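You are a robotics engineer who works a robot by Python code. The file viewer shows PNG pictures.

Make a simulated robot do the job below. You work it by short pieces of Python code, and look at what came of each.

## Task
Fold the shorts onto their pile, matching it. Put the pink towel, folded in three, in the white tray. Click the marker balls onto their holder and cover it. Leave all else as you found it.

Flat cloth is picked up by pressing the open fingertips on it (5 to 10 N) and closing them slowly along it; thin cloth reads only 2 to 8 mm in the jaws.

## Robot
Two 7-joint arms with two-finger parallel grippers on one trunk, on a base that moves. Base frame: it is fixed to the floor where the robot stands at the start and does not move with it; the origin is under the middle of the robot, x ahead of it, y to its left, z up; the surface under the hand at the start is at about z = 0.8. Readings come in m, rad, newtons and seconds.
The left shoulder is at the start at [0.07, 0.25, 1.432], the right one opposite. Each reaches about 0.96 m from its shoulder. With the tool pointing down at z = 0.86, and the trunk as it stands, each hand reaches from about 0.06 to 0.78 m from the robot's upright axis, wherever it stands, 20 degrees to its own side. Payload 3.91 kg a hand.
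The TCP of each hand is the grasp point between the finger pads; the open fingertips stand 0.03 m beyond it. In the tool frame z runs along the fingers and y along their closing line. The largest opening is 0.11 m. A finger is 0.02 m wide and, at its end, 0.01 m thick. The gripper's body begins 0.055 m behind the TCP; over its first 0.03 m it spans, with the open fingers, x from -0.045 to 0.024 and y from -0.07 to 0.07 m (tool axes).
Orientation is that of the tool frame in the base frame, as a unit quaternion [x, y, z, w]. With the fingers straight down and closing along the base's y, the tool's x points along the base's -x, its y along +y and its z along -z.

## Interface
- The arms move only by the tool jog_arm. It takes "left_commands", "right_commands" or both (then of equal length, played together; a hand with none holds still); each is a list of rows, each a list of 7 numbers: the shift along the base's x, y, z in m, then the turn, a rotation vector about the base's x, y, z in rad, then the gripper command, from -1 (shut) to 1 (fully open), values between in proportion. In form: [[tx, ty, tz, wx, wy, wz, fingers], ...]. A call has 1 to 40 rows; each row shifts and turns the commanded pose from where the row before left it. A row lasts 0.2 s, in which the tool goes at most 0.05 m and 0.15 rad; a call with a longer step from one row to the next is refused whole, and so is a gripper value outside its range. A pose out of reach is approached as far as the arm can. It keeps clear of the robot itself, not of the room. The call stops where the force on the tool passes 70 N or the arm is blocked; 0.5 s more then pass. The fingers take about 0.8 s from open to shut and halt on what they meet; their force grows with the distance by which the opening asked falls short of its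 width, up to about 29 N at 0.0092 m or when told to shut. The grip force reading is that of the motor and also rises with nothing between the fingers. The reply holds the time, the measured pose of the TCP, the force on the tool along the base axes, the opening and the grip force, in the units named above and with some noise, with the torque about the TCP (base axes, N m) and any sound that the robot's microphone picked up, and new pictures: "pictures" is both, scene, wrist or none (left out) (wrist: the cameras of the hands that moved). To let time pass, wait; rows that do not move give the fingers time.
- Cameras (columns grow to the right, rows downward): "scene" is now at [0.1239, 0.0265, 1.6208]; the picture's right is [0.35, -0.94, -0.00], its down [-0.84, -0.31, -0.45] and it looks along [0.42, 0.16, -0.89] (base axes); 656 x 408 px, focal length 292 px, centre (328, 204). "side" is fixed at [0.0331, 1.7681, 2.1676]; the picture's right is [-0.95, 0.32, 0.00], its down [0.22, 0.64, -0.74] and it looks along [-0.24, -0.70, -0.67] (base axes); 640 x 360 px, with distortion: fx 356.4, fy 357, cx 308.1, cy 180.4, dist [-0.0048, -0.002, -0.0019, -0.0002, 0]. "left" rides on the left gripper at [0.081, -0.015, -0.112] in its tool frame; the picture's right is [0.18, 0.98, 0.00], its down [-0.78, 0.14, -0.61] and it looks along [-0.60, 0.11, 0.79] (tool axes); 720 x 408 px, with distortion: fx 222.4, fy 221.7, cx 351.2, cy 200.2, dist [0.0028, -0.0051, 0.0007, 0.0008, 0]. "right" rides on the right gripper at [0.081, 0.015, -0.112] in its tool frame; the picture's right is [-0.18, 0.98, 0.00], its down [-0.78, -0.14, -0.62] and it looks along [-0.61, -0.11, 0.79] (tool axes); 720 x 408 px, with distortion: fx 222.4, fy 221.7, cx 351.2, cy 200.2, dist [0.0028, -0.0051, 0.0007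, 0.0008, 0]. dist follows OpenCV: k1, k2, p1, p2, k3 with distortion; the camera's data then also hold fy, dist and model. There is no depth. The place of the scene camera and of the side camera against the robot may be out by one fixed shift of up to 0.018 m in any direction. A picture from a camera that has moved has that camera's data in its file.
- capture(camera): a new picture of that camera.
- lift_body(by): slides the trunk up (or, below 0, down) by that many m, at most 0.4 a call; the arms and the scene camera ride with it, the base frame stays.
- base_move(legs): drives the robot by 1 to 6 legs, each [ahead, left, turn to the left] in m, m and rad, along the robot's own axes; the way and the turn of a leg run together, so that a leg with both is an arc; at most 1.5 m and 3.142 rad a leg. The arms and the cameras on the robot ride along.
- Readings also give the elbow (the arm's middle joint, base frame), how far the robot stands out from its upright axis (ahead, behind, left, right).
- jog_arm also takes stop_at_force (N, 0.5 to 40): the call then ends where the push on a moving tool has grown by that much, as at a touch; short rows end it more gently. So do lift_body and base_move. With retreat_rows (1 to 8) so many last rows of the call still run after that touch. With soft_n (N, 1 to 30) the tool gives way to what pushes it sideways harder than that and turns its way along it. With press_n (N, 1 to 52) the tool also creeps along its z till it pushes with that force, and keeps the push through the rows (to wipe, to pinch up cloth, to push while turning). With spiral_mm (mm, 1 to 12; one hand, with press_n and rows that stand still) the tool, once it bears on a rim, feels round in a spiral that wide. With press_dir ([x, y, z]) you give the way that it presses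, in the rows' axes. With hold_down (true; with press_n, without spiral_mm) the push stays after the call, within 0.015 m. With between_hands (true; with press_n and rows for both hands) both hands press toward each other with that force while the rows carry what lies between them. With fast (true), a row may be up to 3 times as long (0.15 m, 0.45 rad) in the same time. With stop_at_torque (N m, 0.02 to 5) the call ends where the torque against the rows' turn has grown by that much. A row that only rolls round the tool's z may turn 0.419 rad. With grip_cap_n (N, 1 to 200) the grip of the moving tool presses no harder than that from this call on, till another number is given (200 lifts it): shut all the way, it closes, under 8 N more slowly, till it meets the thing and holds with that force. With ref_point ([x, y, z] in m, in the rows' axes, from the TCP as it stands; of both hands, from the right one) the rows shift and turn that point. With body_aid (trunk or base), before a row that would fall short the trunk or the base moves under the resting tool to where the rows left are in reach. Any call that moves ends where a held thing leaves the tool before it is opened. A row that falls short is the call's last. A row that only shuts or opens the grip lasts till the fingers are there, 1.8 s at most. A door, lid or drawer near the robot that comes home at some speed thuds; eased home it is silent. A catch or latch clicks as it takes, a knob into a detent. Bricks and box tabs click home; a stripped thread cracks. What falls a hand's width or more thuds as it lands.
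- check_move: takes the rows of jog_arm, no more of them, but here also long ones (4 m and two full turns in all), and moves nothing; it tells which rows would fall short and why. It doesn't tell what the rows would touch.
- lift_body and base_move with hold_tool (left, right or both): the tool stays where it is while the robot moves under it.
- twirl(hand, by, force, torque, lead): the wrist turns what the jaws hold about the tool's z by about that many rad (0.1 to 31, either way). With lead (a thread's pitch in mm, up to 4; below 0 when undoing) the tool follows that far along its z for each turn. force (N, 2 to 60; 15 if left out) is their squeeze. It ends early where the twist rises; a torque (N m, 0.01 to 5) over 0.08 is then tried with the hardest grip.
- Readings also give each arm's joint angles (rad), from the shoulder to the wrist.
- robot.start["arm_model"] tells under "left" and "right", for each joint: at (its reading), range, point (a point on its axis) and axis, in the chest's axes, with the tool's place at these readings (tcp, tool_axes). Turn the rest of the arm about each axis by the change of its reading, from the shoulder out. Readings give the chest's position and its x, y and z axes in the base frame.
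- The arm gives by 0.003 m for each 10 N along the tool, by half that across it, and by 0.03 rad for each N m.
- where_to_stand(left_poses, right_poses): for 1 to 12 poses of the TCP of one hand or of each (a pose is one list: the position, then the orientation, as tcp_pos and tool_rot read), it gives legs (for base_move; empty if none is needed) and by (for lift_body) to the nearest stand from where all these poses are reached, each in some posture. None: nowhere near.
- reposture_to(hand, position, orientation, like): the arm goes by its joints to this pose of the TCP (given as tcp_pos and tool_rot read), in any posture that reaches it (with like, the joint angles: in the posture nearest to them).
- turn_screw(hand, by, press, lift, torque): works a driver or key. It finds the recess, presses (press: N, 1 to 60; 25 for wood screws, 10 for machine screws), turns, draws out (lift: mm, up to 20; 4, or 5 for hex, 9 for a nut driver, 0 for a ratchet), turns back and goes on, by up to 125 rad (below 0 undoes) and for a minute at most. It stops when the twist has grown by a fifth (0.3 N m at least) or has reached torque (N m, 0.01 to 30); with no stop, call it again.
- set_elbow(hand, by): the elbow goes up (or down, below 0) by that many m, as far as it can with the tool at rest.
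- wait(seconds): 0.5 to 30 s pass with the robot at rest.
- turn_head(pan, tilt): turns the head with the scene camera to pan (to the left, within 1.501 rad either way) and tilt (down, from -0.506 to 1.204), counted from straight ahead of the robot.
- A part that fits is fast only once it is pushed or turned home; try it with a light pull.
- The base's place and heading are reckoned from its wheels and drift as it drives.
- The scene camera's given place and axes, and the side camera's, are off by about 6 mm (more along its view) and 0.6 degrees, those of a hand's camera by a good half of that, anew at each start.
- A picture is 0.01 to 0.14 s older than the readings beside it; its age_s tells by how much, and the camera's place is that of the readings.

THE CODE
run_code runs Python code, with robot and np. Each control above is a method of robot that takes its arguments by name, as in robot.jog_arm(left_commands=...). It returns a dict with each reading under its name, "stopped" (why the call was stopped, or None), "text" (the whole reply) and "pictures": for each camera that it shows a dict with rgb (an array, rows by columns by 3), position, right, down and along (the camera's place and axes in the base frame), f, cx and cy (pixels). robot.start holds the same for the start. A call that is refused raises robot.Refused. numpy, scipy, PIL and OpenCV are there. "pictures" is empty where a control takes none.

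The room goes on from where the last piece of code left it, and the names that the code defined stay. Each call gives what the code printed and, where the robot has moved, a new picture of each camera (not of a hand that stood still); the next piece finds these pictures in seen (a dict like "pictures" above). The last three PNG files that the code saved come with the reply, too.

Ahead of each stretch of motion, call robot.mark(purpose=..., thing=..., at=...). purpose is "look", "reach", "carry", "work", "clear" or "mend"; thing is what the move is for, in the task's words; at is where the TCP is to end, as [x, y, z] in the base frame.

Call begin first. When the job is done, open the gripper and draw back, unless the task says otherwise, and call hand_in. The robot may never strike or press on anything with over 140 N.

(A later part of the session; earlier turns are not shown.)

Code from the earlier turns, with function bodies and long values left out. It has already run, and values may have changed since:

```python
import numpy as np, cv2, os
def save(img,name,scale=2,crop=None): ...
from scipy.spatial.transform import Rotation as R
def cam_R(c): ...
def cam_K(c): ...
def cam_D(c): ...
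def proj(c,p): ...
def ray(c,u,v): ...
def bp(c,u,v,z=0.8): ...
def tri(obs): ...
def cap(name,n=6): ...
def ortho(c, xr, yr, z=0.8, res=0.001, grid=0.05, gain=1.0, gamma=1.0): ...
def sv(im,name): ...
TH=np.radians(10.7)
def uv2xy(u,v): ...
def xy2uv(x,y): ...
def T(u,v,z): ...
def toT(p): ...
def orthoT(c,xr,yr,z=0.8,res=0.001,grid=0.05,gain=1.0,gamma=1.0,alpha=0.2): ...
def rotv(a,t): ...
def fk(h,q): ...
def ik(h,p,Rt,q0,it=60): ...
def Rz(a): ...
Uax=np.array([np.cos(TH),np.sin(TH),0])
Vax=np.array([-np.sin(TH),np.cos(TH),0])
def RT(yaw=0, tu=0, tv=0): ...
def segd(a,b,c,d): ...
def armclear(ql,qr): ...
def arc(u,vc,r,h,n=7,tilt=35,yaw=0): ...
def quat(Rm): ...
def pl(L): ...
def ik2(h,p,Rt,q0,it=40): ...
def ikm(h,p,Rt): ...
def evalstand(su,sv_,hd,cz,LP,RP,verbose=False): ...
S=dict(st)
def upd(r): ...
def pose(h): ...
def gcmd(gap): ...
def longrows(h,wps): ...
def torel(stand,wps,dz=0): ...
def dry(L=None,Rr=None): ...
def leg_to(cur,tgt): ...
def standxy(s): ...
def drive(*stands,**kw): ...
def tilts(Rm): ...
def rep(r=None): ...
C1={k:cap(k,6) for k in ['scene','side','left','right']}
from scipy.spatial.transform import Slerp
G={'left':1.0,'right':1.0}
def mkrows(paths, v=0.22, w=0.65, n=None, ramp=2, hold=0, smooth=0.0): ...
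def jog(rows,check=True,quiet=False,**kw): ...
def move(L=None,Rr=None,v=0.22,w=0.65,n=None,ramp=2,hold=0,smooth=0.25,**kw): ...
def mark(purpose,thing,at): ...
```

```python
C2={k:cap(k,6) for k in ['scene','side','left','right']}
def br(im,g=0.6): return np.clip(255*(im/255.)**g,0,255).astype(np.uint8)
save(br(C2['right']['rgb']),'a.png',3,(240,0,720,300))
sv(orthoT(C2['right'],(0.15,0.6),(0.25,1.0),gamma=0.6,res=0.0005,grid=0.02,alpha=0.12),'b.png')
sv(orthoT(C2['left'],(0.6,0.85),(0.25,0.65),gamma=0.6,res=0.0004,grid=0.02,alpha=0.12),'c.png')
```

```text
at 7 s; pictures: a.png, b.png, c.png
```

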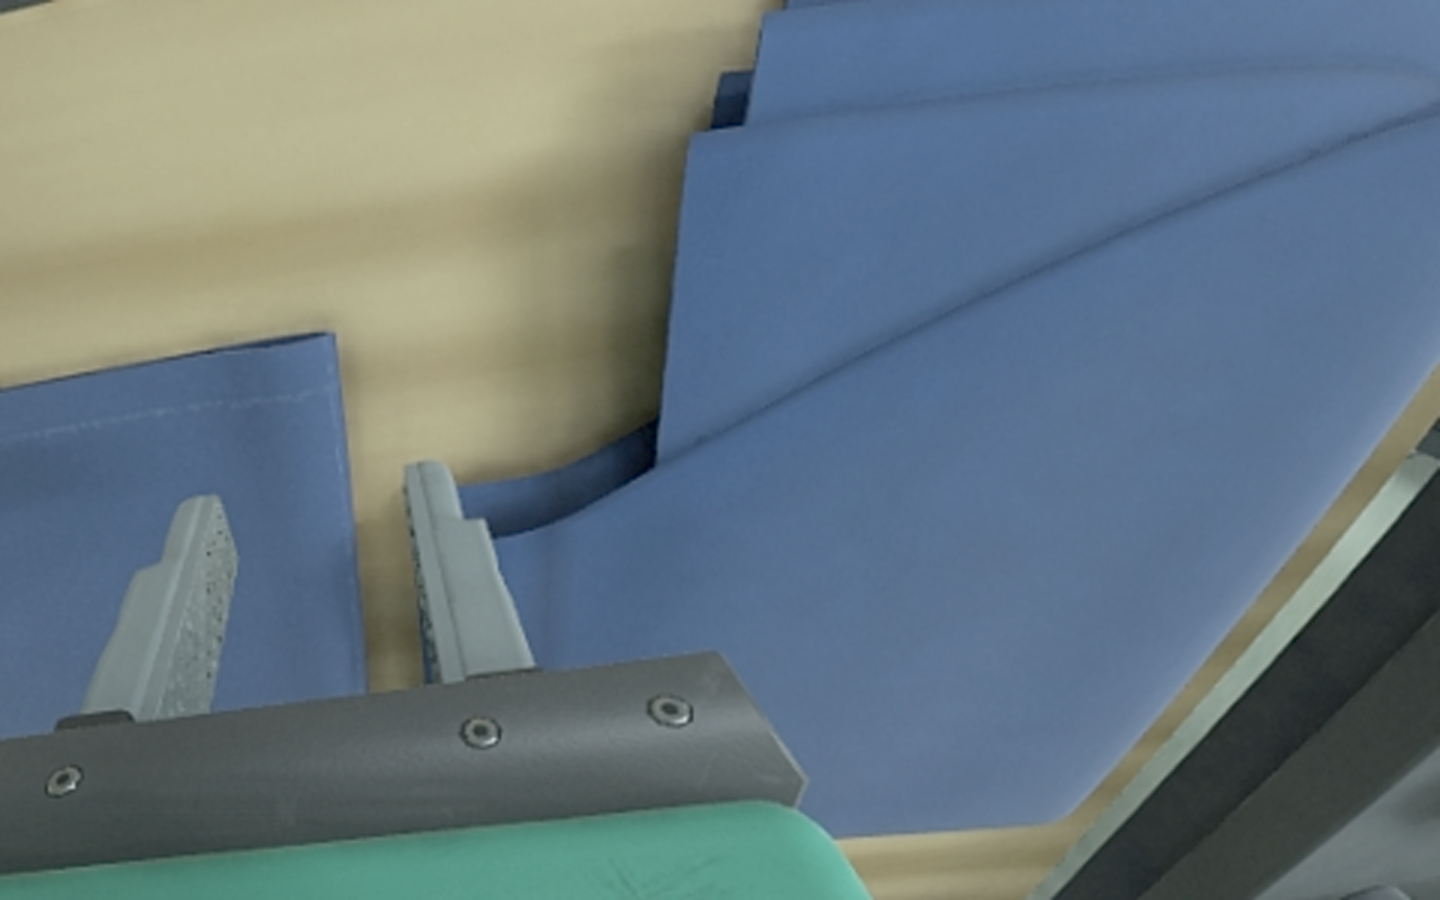

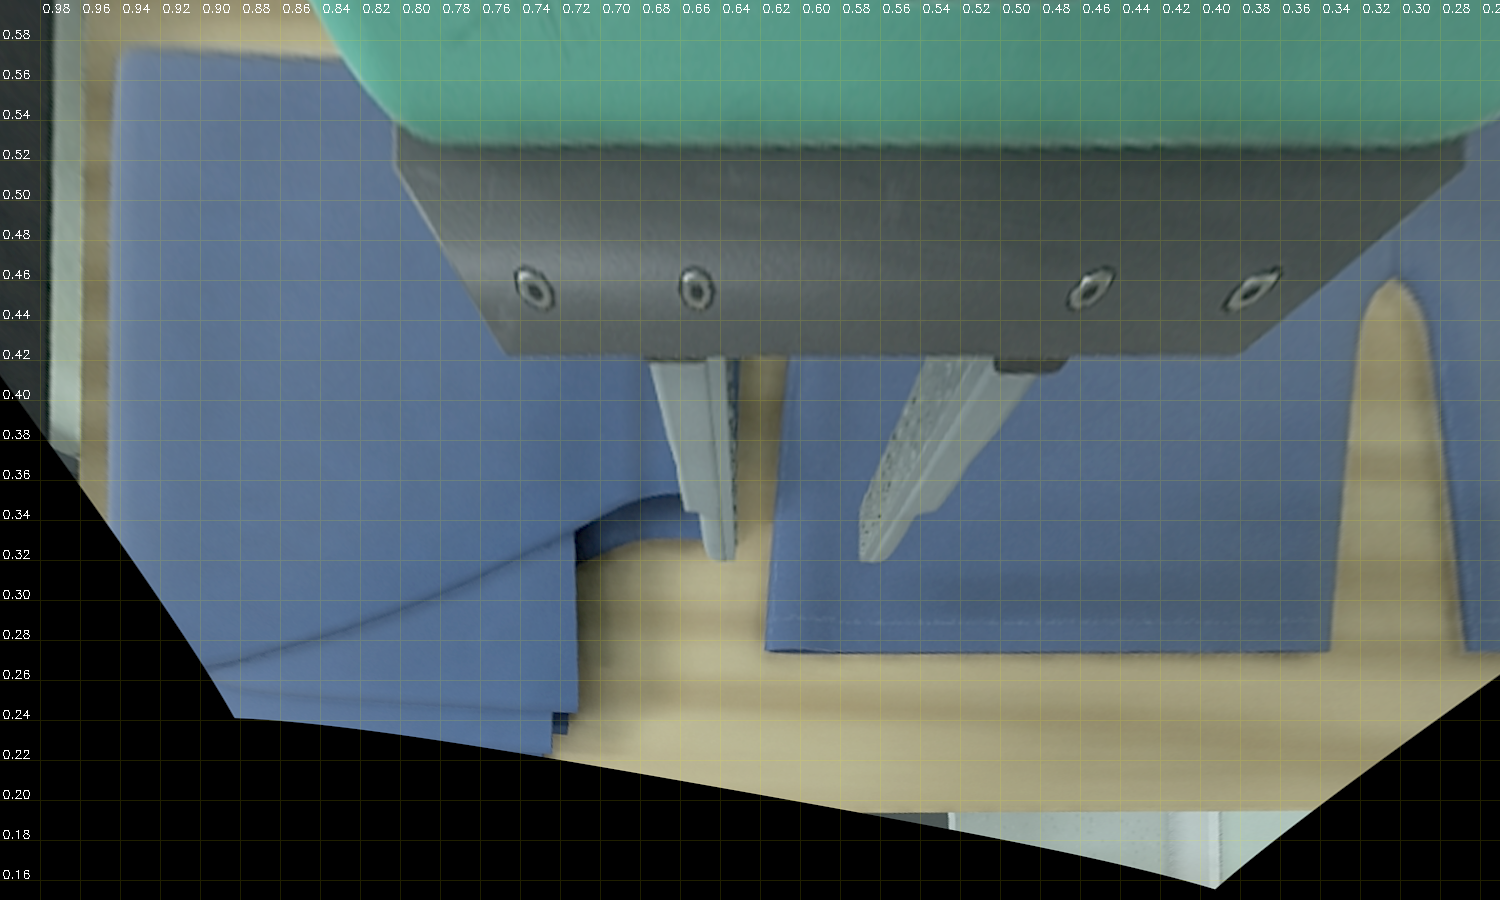

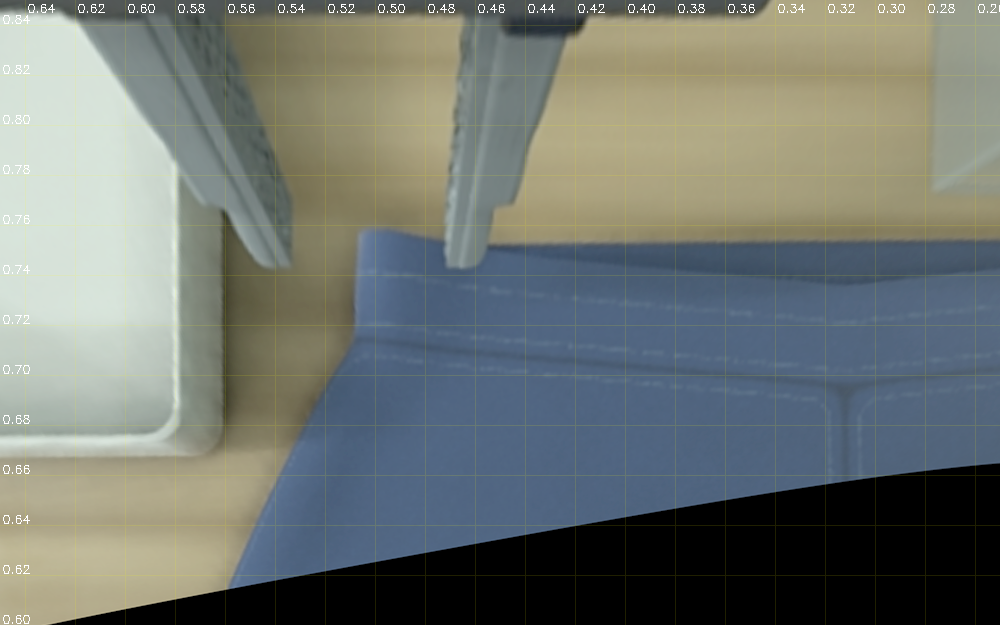

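```python
r=move(L=[(T(0.728,0.492,0.84),RT())],Rr=[(T(0.297,0.601,0.84),RT())],v=0.12,quiet=True)
def still(hands,n): return {h:[[0,0,0,0,0,0,G[h]]]*n for h in hands}
r=jog(still(['left','right'],7),press_n=7,check=False)
```

```text
t 9.8 stopped None base [0.099 0.523] -19.7 chest z 1.4312
   left [0.7275 0.4918 0.831 ] [-0.  -0.2 -0.2] gap 0.0437 gf 0.1 F [-1.2  1.2  6.9]
   right [0.2969 0.6011 0.8326] [-0.3 -0.3  0.1] gap 0.0439 gf 0.0 F [-1.  -0.2  7.8]
   extra: ["left joints allow a turn about the tool's z of: [4.189, -2.443]", "right joints allow a turn about the tool's z of: [0.698, -4.887]"]
at 10 s; pictures: scene, right, left, side
```

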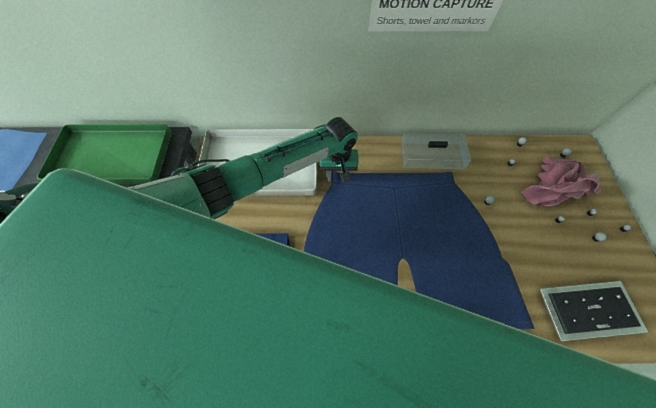

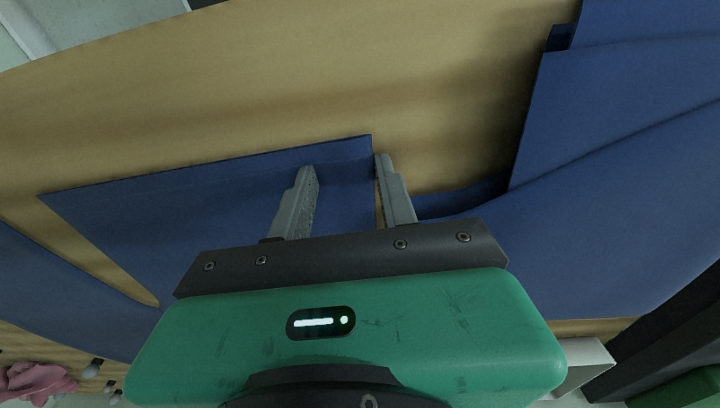

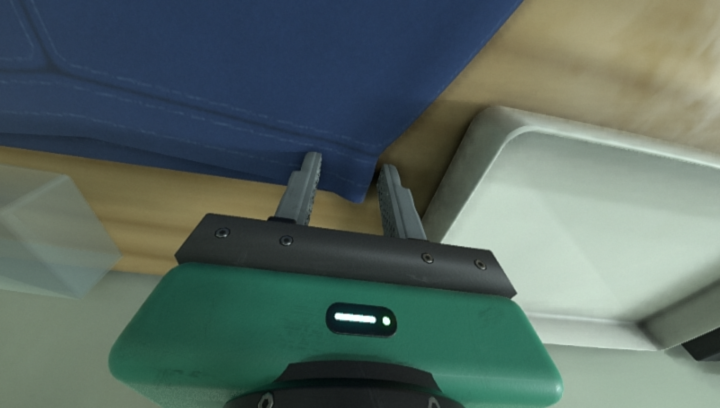

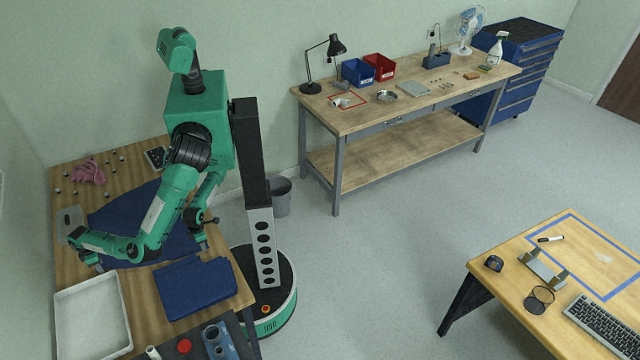

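```python
def pinch(shifts,n=8,press=7,hold=2,gend=-1.0):
    rows={}
    for h,d in shifts.items():
        gs=np.linspace(G[h],gend,n+1)[1:]
        rows[h]=[[*map(float,np.array(d)/n),0,0,0,float(g)] for g in gs]+[[0,0,0,0,0,0,gend]]*hold
    return jog(rows,press_n=press,check=False)
mark('work','shorts',T(0.728,0.48,0.83))
r=pinch({'left':-0.012*Vax,'right':-0.012*Vax})
def wristzoom(h,name,c=None,g=0.6,box=(220,60,480,260),s=4):
    c=c or cap(h,3);save(br(c['rgb'],g),name,s,box);return c
wristzoom('left','a.png');wristzoom('right','b.png');
```

```text
t 12.2 stopped None base [0.099 0.524] -19.7 chest z 1.4312
   left [0.7277 0.4806 0.8313] [-0.3 -0.3  0. ] gap 0.0086 gf 8.1 F [-1.4  2.5  7. ]
   right [0.2974 0.5903 0.833 ] [-0.1 -0.1 -0.2] gap 0.0078 gf 6.4 F [0.4 1.7 6.8]
   extra: ["left joints allow a turn about the tool's z of: [4.189, -2.618]", "right joints allow a turn about the tool's z of: [0.873, -4.887]"]
at 12 s; pictures: scene, right, left, side, a.png, b.png
```

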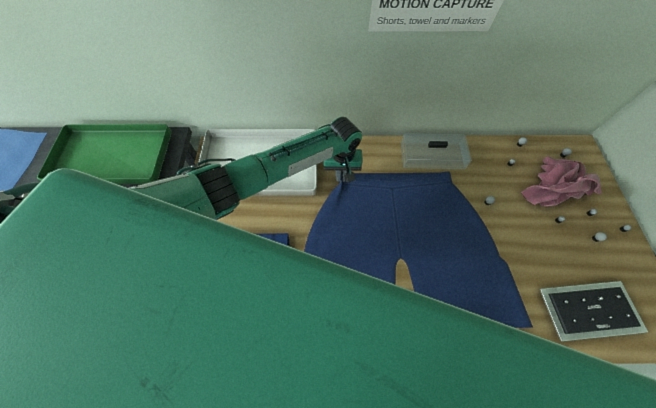

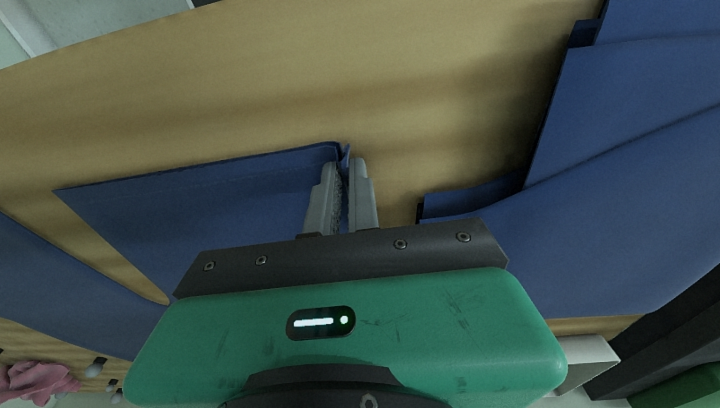

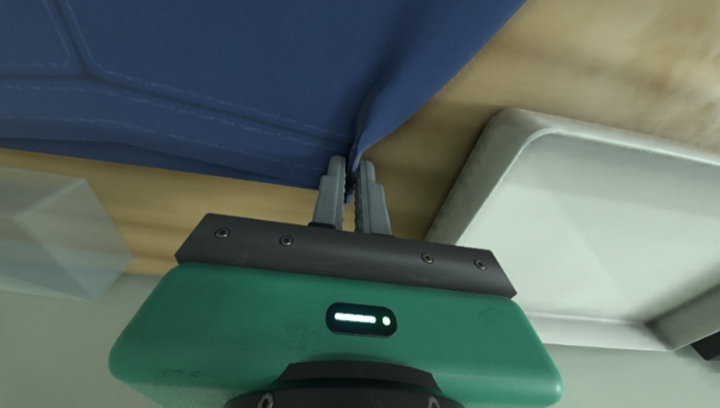

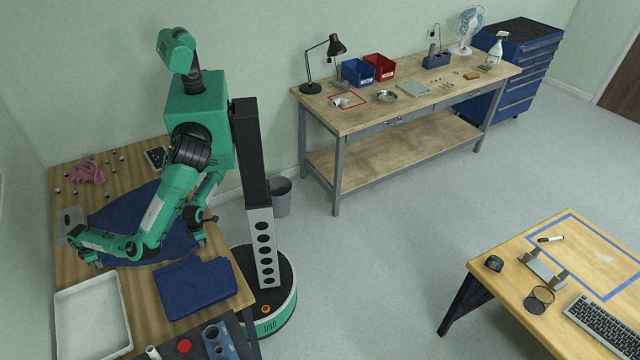

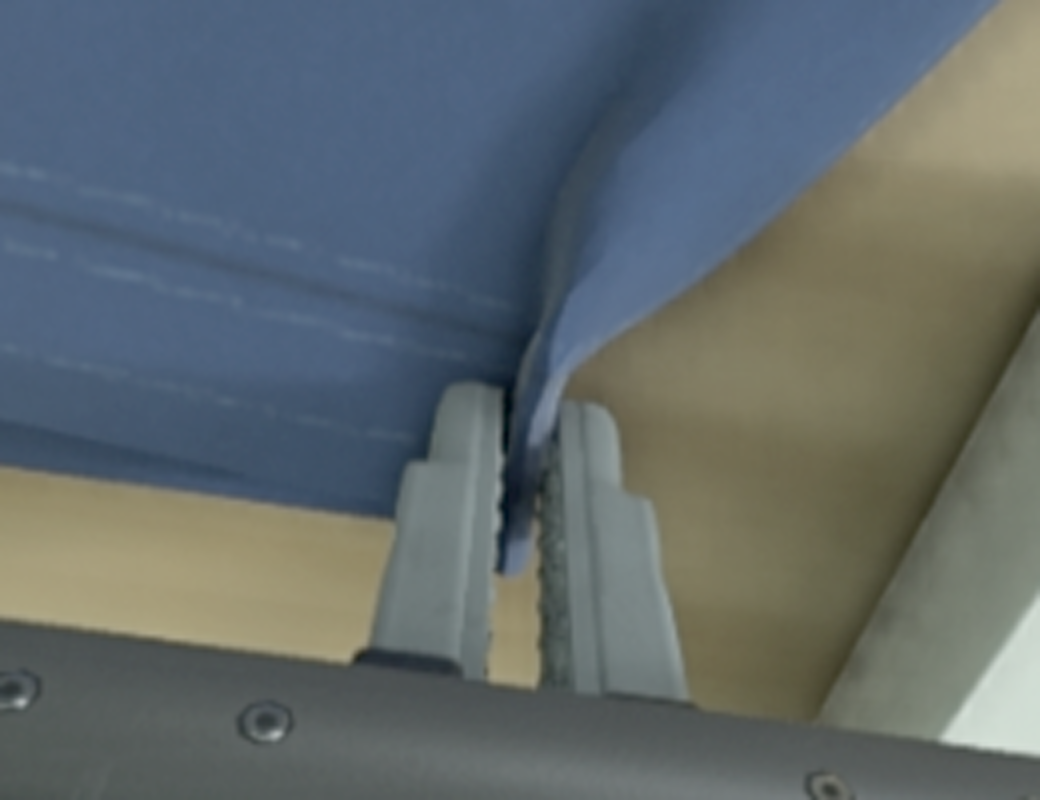

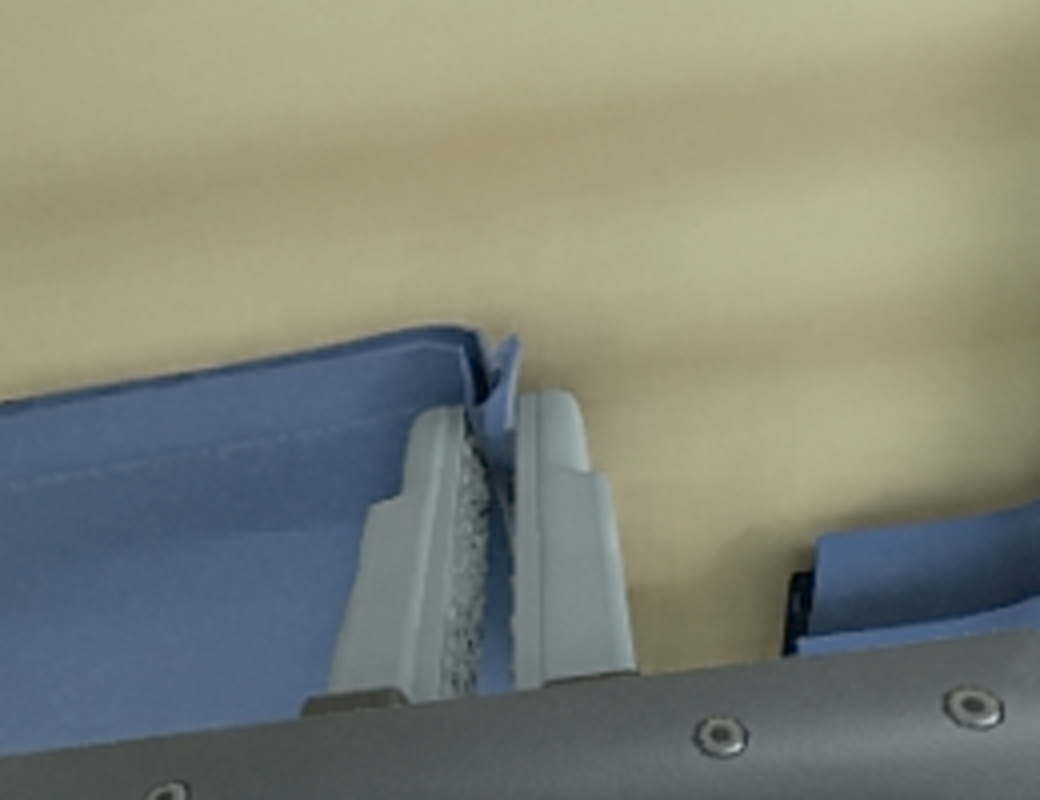

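```python
def tip(u,v,z,Rm,g=None): return (T(u,v,z)-0.03*Rm[:,2],Rm,g)
def tippos(h):
    p,Rm=pose(h);return toT(p+0.03*Rm[:,2])
vc=0.314
L=[tip(0.727,vc+0.160,0.835,RT(0,3,-3)),tip(0.726,vc+0.138,0.878,RT(0,10,-10))]
Rr=[tip(0.298,vc+0.245,0.885,RT(0,3)),tip(0.301,vc+0.138,0.982,RT(0,10))]
mark('work','shorts',Rr[-1][0])
r=move(L=L,Rr=Rr,v=0.14)
```

```text
t 15.5 stopped None base [0.099 0.523] -19.7 chest z 1.4316
   left [0.7208 0.4464 0.9039] [ 2.1 10.1 -9.8] gap 0.0044 gf 29.0 F [-1.  -0.  -0.5]
   right [0.3008 0.4443 1.0088] [-0.  10.1  0.3] gap 0.0044 gf 29.5 F [ 0.1  0.1 -0.4]
   extra: ["left joints allow a turn about the tool's z of: [4.538, -2.269]", "right joints allow a turn about the tool's z of: [1.396, -5.585]"]
at 16 s; pictures: scene, right, left, side
```

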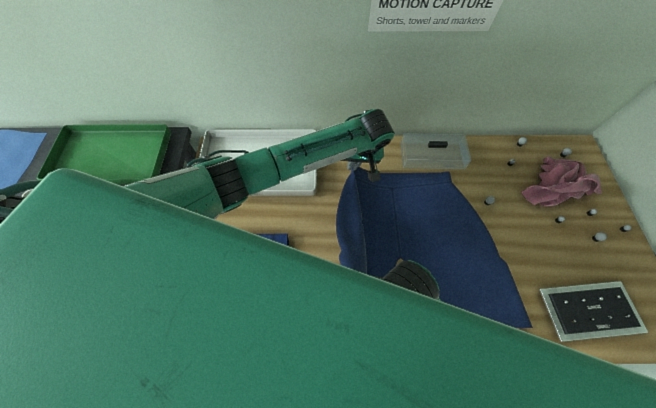

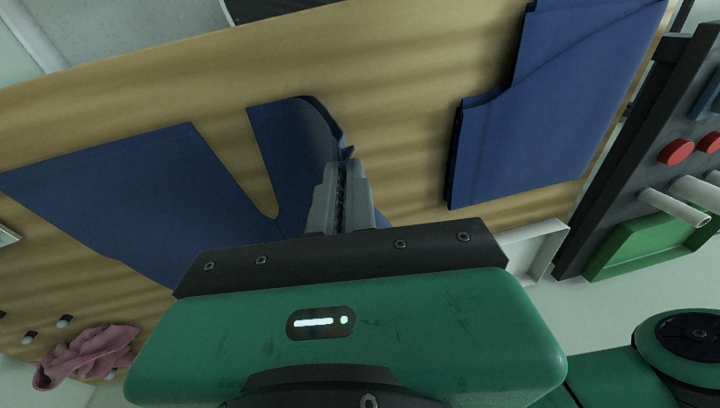

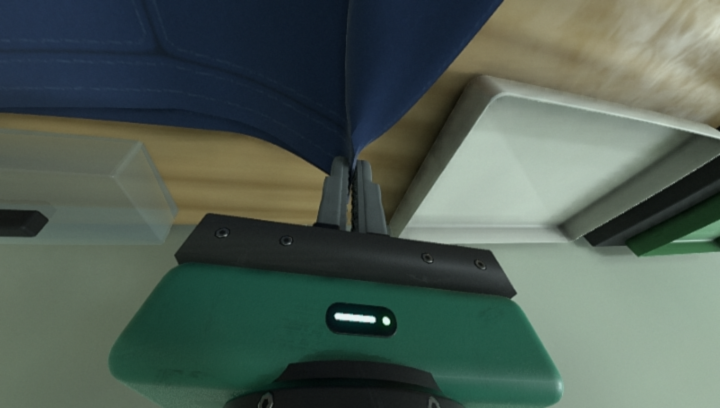

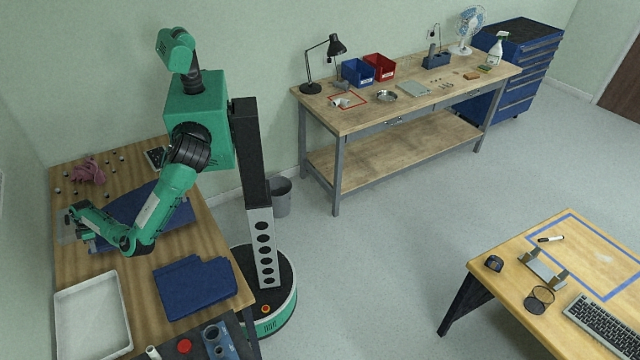

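```python
C3={k:cap(k,6) for k in ['right','scene']}
sv(orthoT(C3['right'],(0.15,0.6),(0.0,1.1),gamma=0.6,res=0.0007,grid=0.02,alpha=0.12),'a.png')
mark('work','shorts',T(0.30,0.18,1.01))
r=drive((0.099,0.262,-19.7))
```

```text
t 18.1 stopped None base [0.099 0.257] -20.3 chest z 1.4314
   left [0.718  0.1758 0.9036] [ 1.6 10.2 -9.8] gap 0.0044 gf 28.6 F [-0.8  0.2 -0.3]
   right [0.2981 0.1773 1.0082] [-0.6 10.   0.2] gap 0.0044 gf 29.4 F [ 0.2 -0.1 -0.8]
at 18 s; pictures: scene, right, left, side, a.png
```

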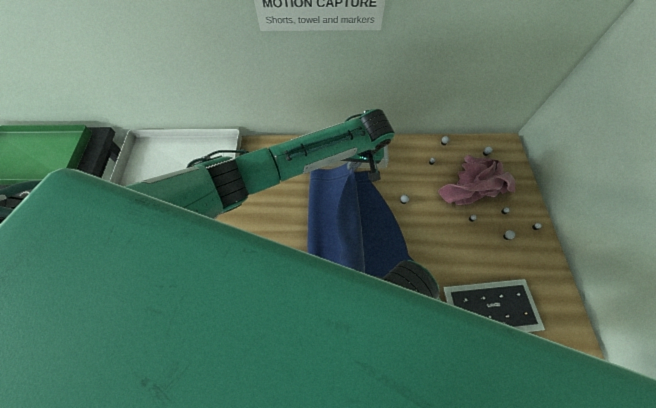

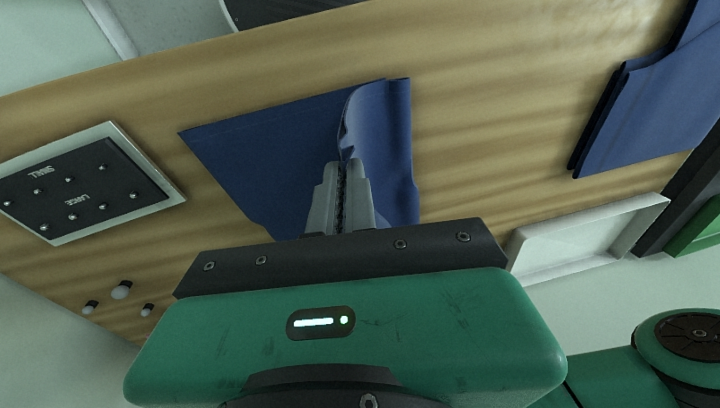

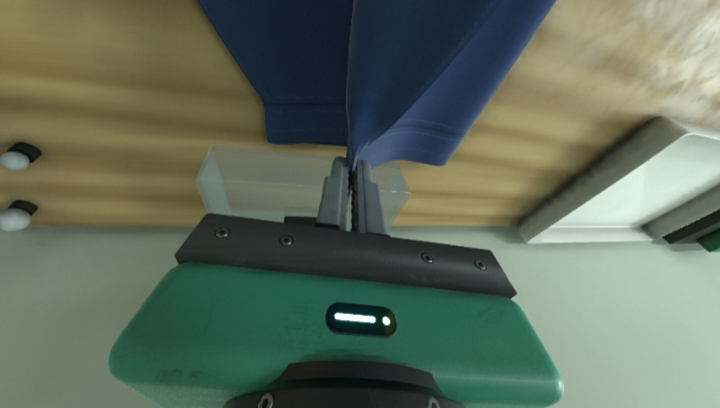

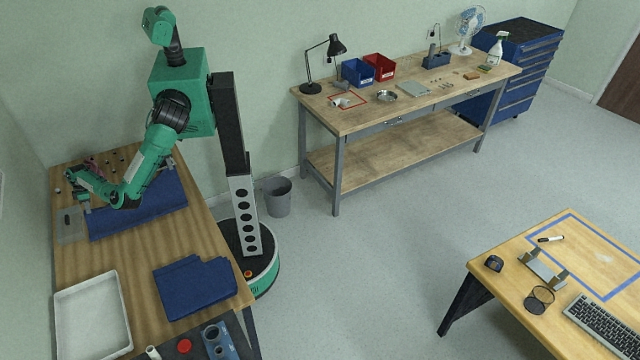

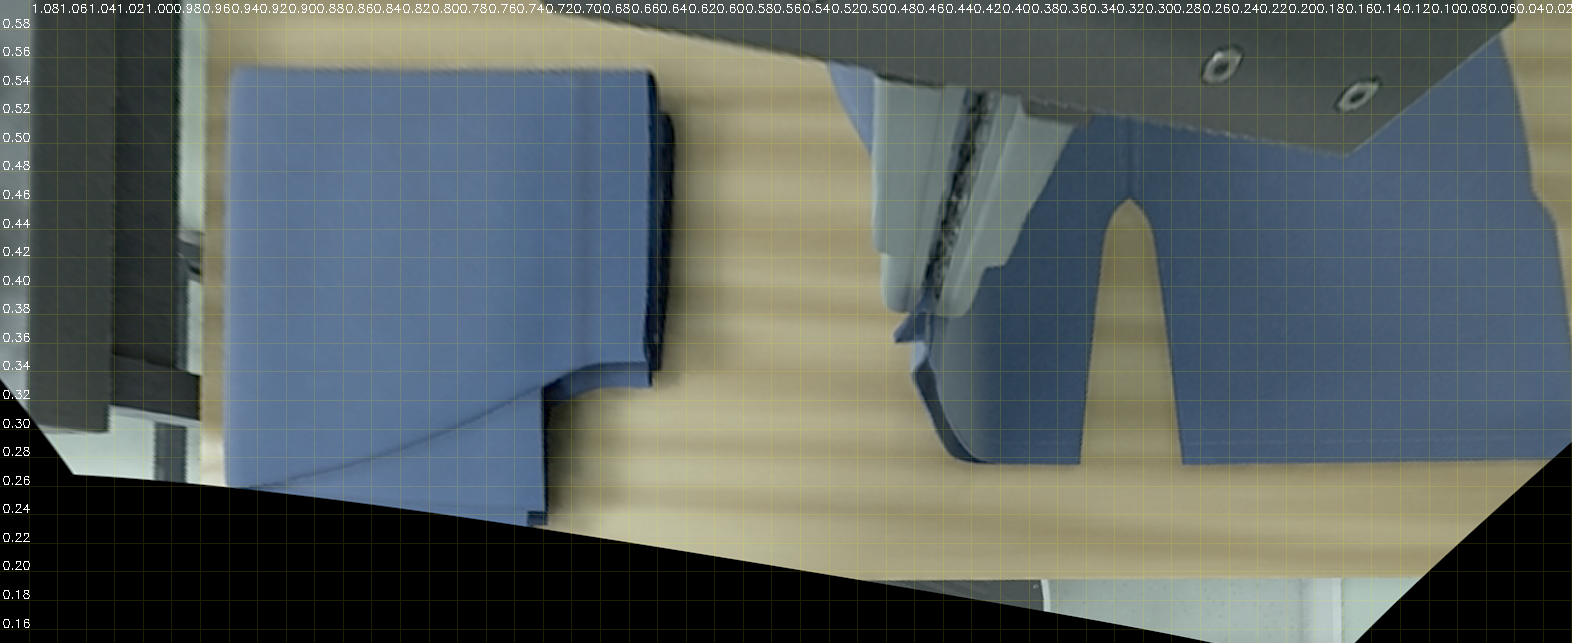

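```python
C4={k:cap(k,6) for k in ['right','left','scene','side']}
sv(orthoT(C4['right'],(0.18,0.6),(-0.1,0.5),gamma=0.6,res=0.0005,grid=0.02,alpha=0.12),'a.png')
sv(orthoT(C4['left'],(0.55,0.9),(-0.05,0.45),gamma=0.6,res=0.0005,grid=0.02,alpha=0.12),'b.png')
save(br(C4['side']['rgb']),'c.png',7,(60,150,210,260))
print(tippos('left'),tippos('right'))
```

```text
[0.72315652 0.18113636 0.87451867] [0.29802374 0.18256944 0.97866038]
at 18 s; pictures: a.png, b.png, c.png
```

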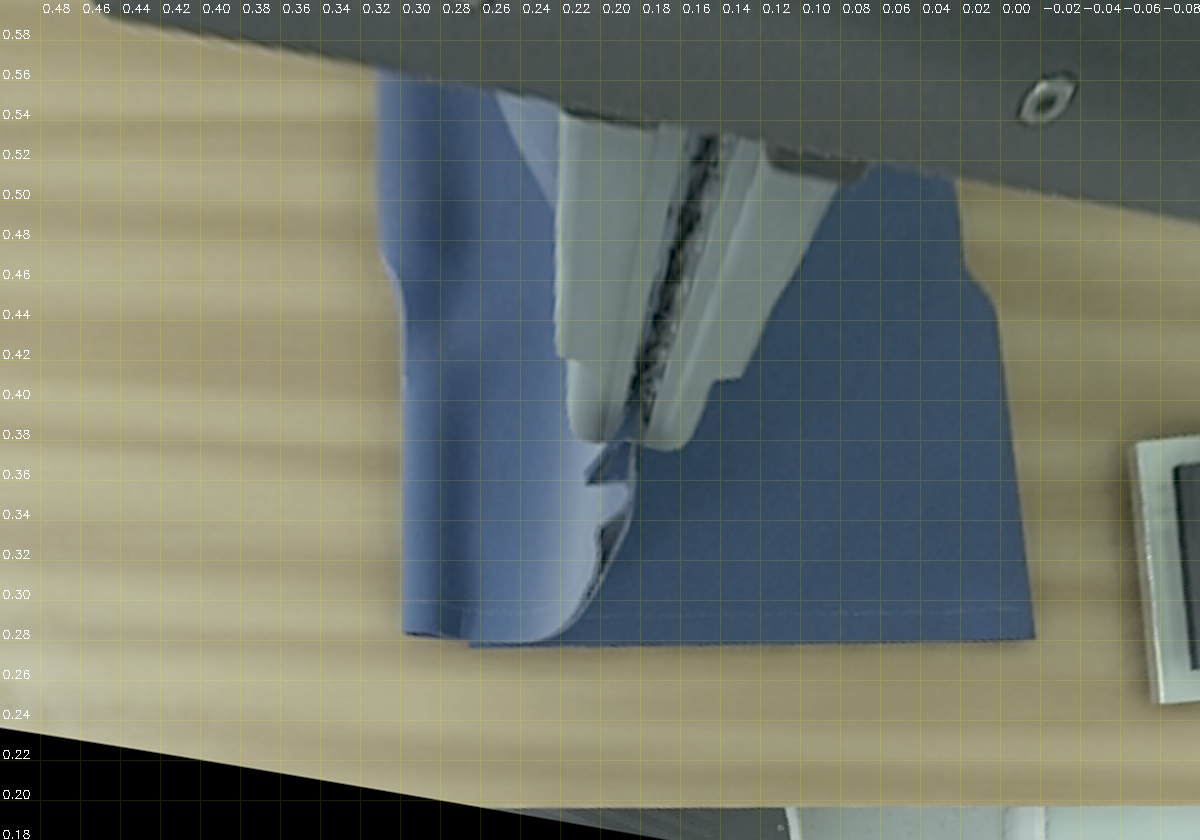

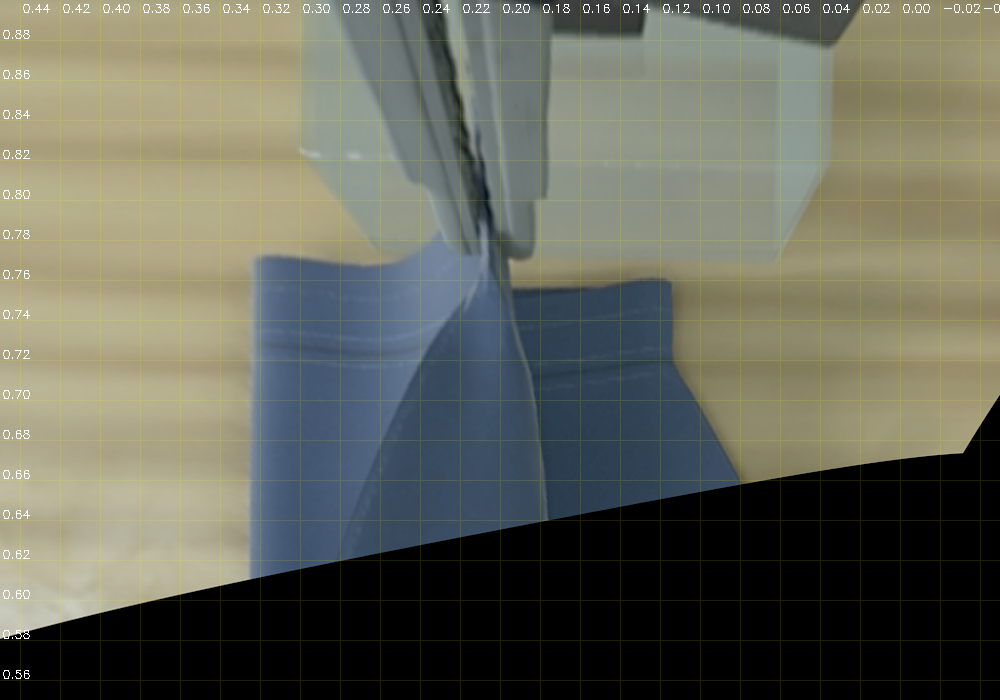

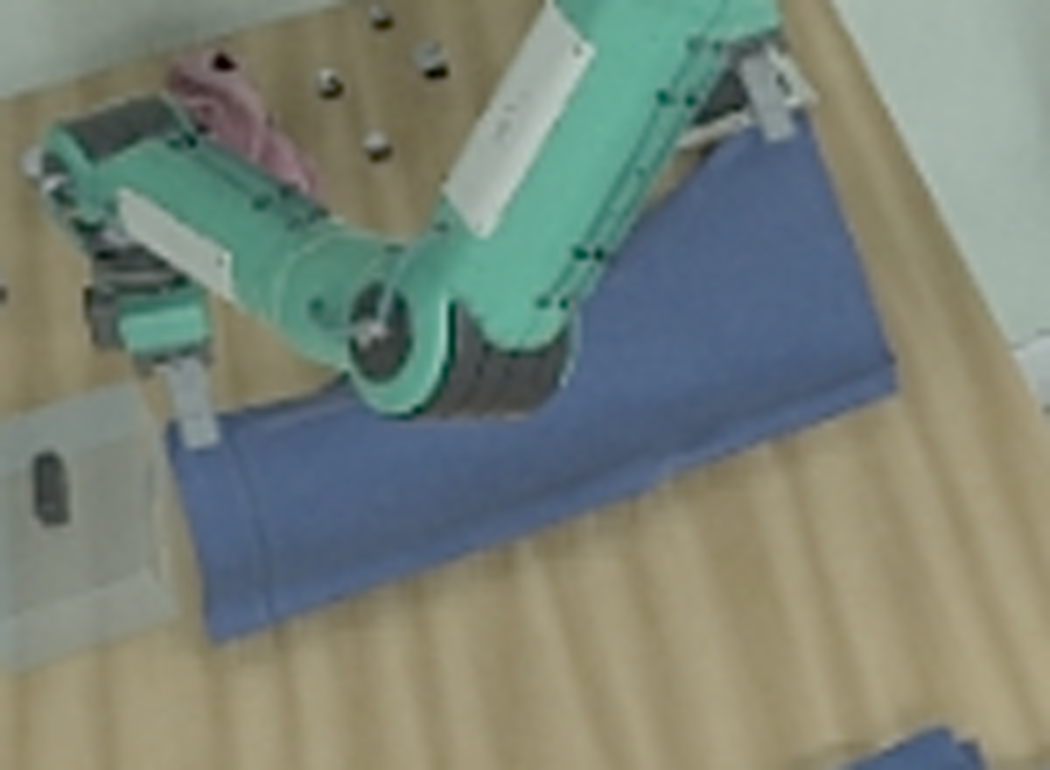

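```python
L=[tip(0.728,0.160,0.852,RT(0,18,-14)),tip(0.731,0.145,0.819,RT(0,28,-18))]
Rr=[tip(0.302,0.080,0.920,RT(0,20)),tip(0.305,0.019,0.819,RT(0,32))]
mark('work','shorts',Rr[-1][0])
r=move(L=L,Rr=Rr,v=0.13)
C5={k:cap(k,4) for k in ['right','left']}
sv(orthoT(C5['right'],(0.18,0.5),(-0.1,0.4),z=0.805,gamma=0.6,res=0.0005,grid=0.02,alpha=0.12),'a.png')
sv(orthoT(C5['left'],(0.55,0.85),(-0.0,0.45),z=0.805,gamma=0.6,res=0.0005,grid=0.02,alpha=0.12),'b.png')
```

```text
t 21.9 stopped None base [0.099 0.257] -20.3 chest z 1.4314
   left [0.722  0.1309 0.844 ] [  9.   27.6 -16.1] gap 0.0044 gf 29.2 F [-0.5  0.3 -0.1]
   right [0.305  0.0049 0.845 ] [-0.1 31.8  0. ] gap 0.0044 gf 29.0 F [ 0.2  0.5 -0.2]
   extra: ["left joints allow a turn about the tool's z of: [4.538, -1.92]", "right joints allow a turn about the tool's z of: [3.142, -3.316]"]
at 22 s; pictures: scene, right, left, side, a.png, b.png
```

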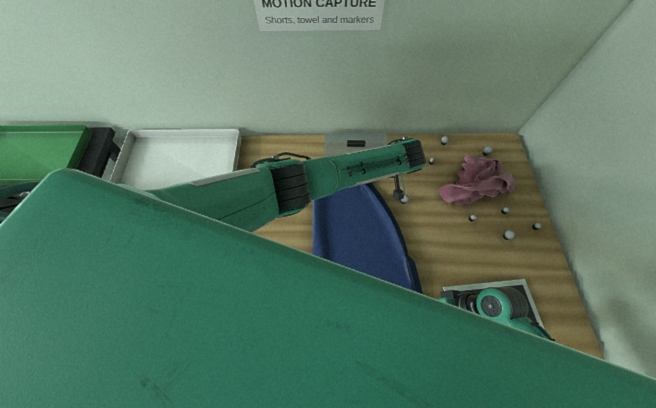

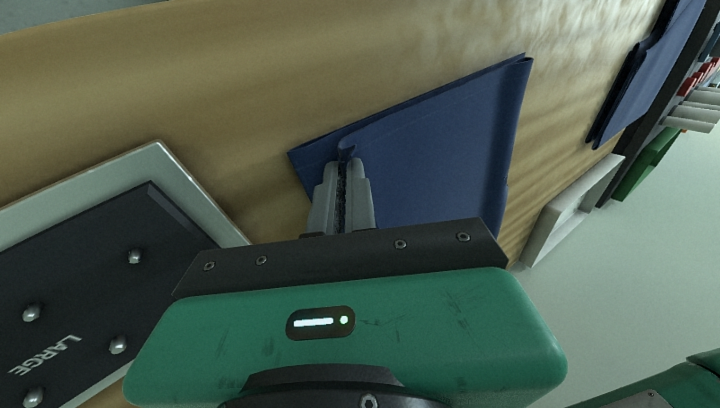

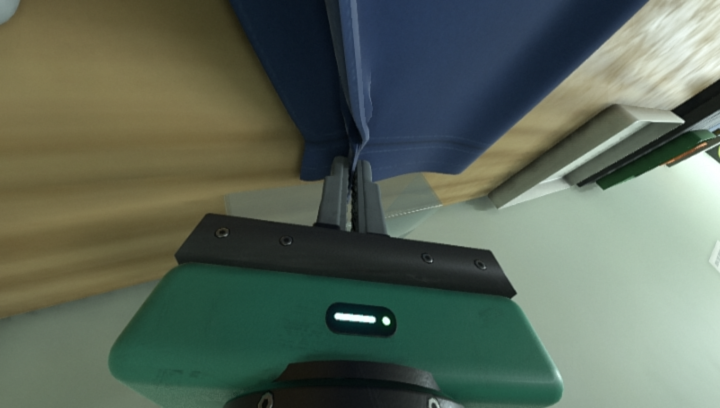

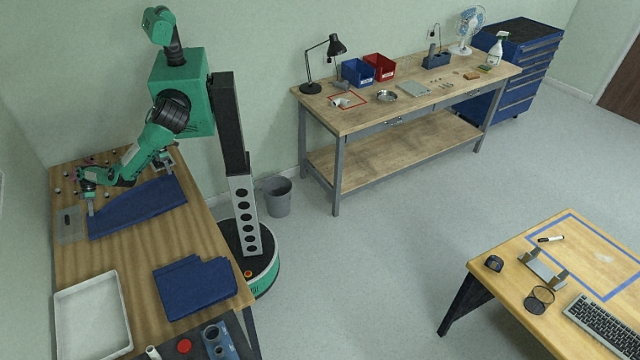

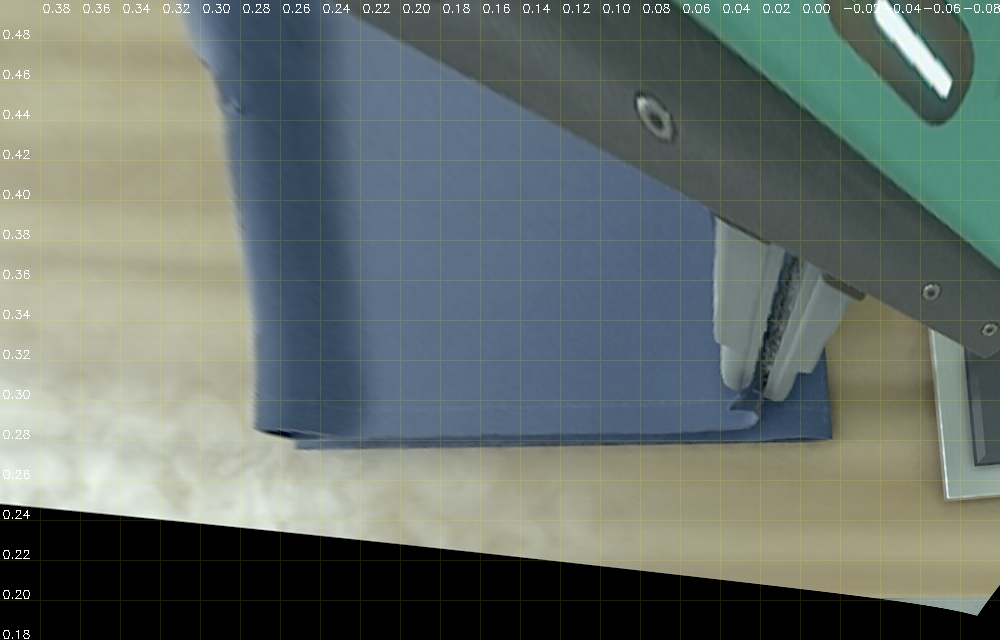

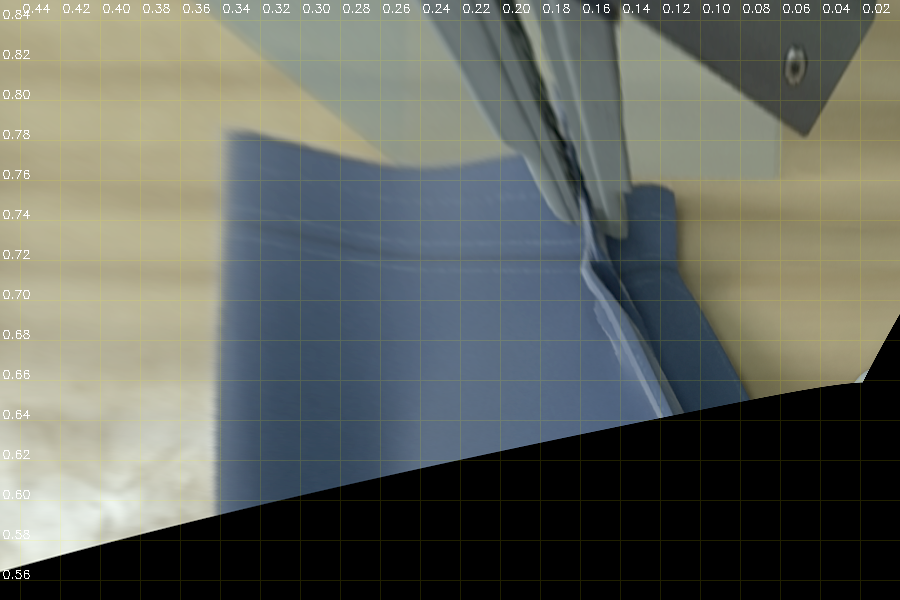

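```python
Rl=RT(0,28,-18);Rq=RT(0,32)
L=[tip(0.731,0.143,0.824,Rl,gcmd(0.022)),tip(0.729,0.113,0.838,Rl,gcmd(0.03)),tip(0.70,0.115,0.91,RT(-10,15,-15),gcmd(0.05))]
Rr=[tip(0.305,0.017,0.825,Rq,gcmd(0.022)),tip(0.305,-0.013,0.840,Rq,gcmd(0.03)),tip(0.32,-0.02,0.91,RT(10,18),gcmd(0.05))]
mark('clear','shorts',Rr[-1][0])
a=mkrows({'left':L[:1],'right':Rr[:1]},n=3,ramp=0,hold=1)
def chain(*segs):
    # segs: list of (paths,kwargs); builds one call's rows from successive pieces
    keepS=dict(S);keepG=dict(G);out={}
    for paths,kw in segs:
        rows=mkrows(paths,**kw)
        for h in rows:
            out.setdefault(h,[]);out[h]+=rows[h]
            S[h+'_tcp_pos']=list(paths[h][-1][0]);S[h+'_tool_rot']=list(quat(paths[h][-1][1]));G[h]=rows[h][-1][6]
    S.update(keepS);G.update(keepG);return out
rows=chain(({'left':L[:1],'right':Rr[:1]},dict(n=3,ramp=0,hold=1)),({'left':L[1:],'right':Rr[1:]},dict(v=0.09,smooth=0.15)))
r=jog(rows)
```

```text
t 25.0 stopped None base [0.099 0.257] -20.3 chest z 1.4322
   left [0.6931 0.1068 0.9379] [ -6.   15.3 -14.3] gap 0.0489 gf 0.1 F [-0.1  0.1 -0.3]
   right [ 0.3202 -0.0291  0.938 ] [10.6 18.2  0.1] gap 0.0489 gf 0.1 F [-0.2  0.  -0.2]
   extra: ["left joints allow a turn about the tool's z of: [4.538, -2.269]", "right joints allow a turn about the tool's z of: [2.967, -3.665]"]
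at 25 s; pictures: scene, right, left, side
```

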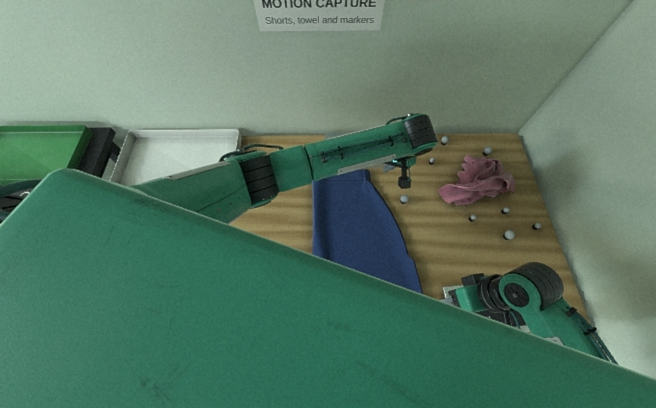

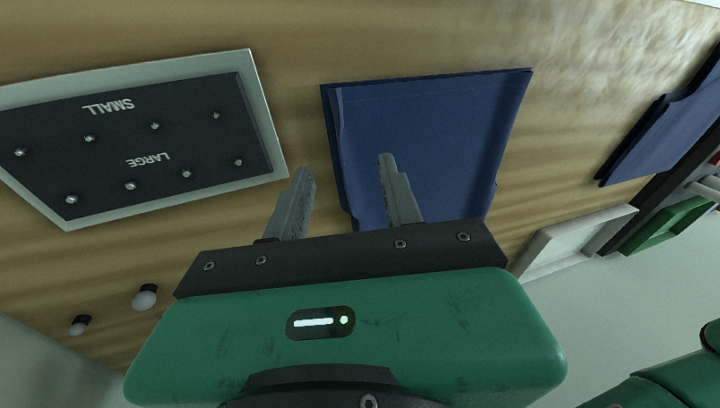

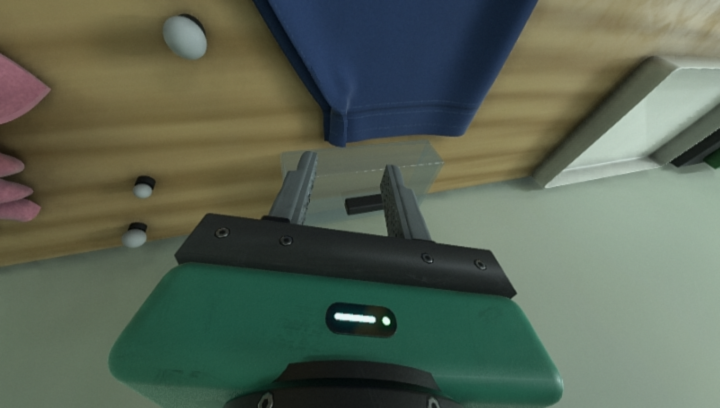

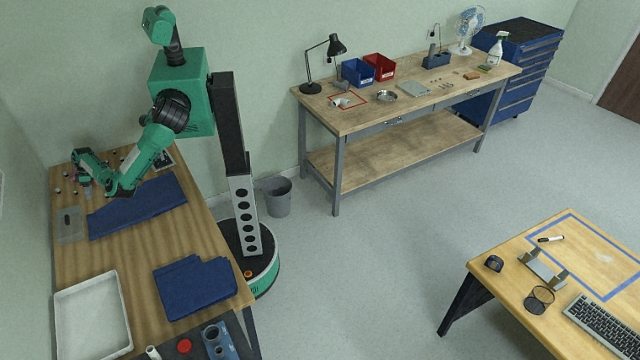

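```python
C6={k:cap(k,6) for k in ['right','left','scene','side']}
a=orthoT(C6['right'],(0.2,0.55),(-0.1,0.4),z=0.81,gamma=0.6,res=0.0005,grid=0.02,alpha=0.12)
b=orthoT(C6['left'],(0.55,0.8),(-0.1,0.4),z=0.81,gamma=0.6,res=0.0005,grid=0.02,alpha=0.12)
sv(np.vstack([b,a]),'a.png')
a=cv2.resize(br(C6['left']['rgb'])[0:200,230:530],None,fx=4,fy=4,interpolation=cv2.INTER_CUBIC)
b=cv2.resize(br(C6['right']['rgb'])[50:250,270:570],None,fx=4,fy=4,interpolation=cv2.INTER_CUBIC)
sv(np.vstack([a,b]),'b.png')
sv(orthoT(C6['scene'],(0.2,0.85),(-0.1,0.5),z=0.81,gamma=0.6,res=0.0007,grid=0.05,alpha=0.12),'c.png')
# pile heights from three right-hand views
for nm,obs in [('top far-left',[(C2['right'],592,273),(C3['right'],581,179)]),('top hem corner',[(C2['right'],470,44.5),(C3['right'],524,14)]),('waist far',[(C3['right'],450,209),(C4['right'],574,178)]),('waist near',[(C3['right'],463,106),(C4['right'],627,71)]),('hem/waist cross',[(C2['right'],459,155),(C3['right'],513,84)])]:
    p,e=tri(obs);print(nm,toT(p).round(3),e)
```

```text
top far-left [0.532 0.902 0.824] [[1.1, 0.6], [-0.8, -0.2]]
top hem corner [0.243 0.706 0.813] [[0.0, 0.3], [0.0, -0.2]]
waist far [0.544 0.644 0.806] [[0.1, 0.5], [-0.2, -0.4]]
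waist near [0.342 0.644 0.807] [[0.1, 2.1], [0.3, -2.1]]
hem/waist cross [0.319 0.703 0.826] [[-0.4, -0.6], [0.3, 0.3]]
at 25 s; pictures: a.png, b.png, c.png
```

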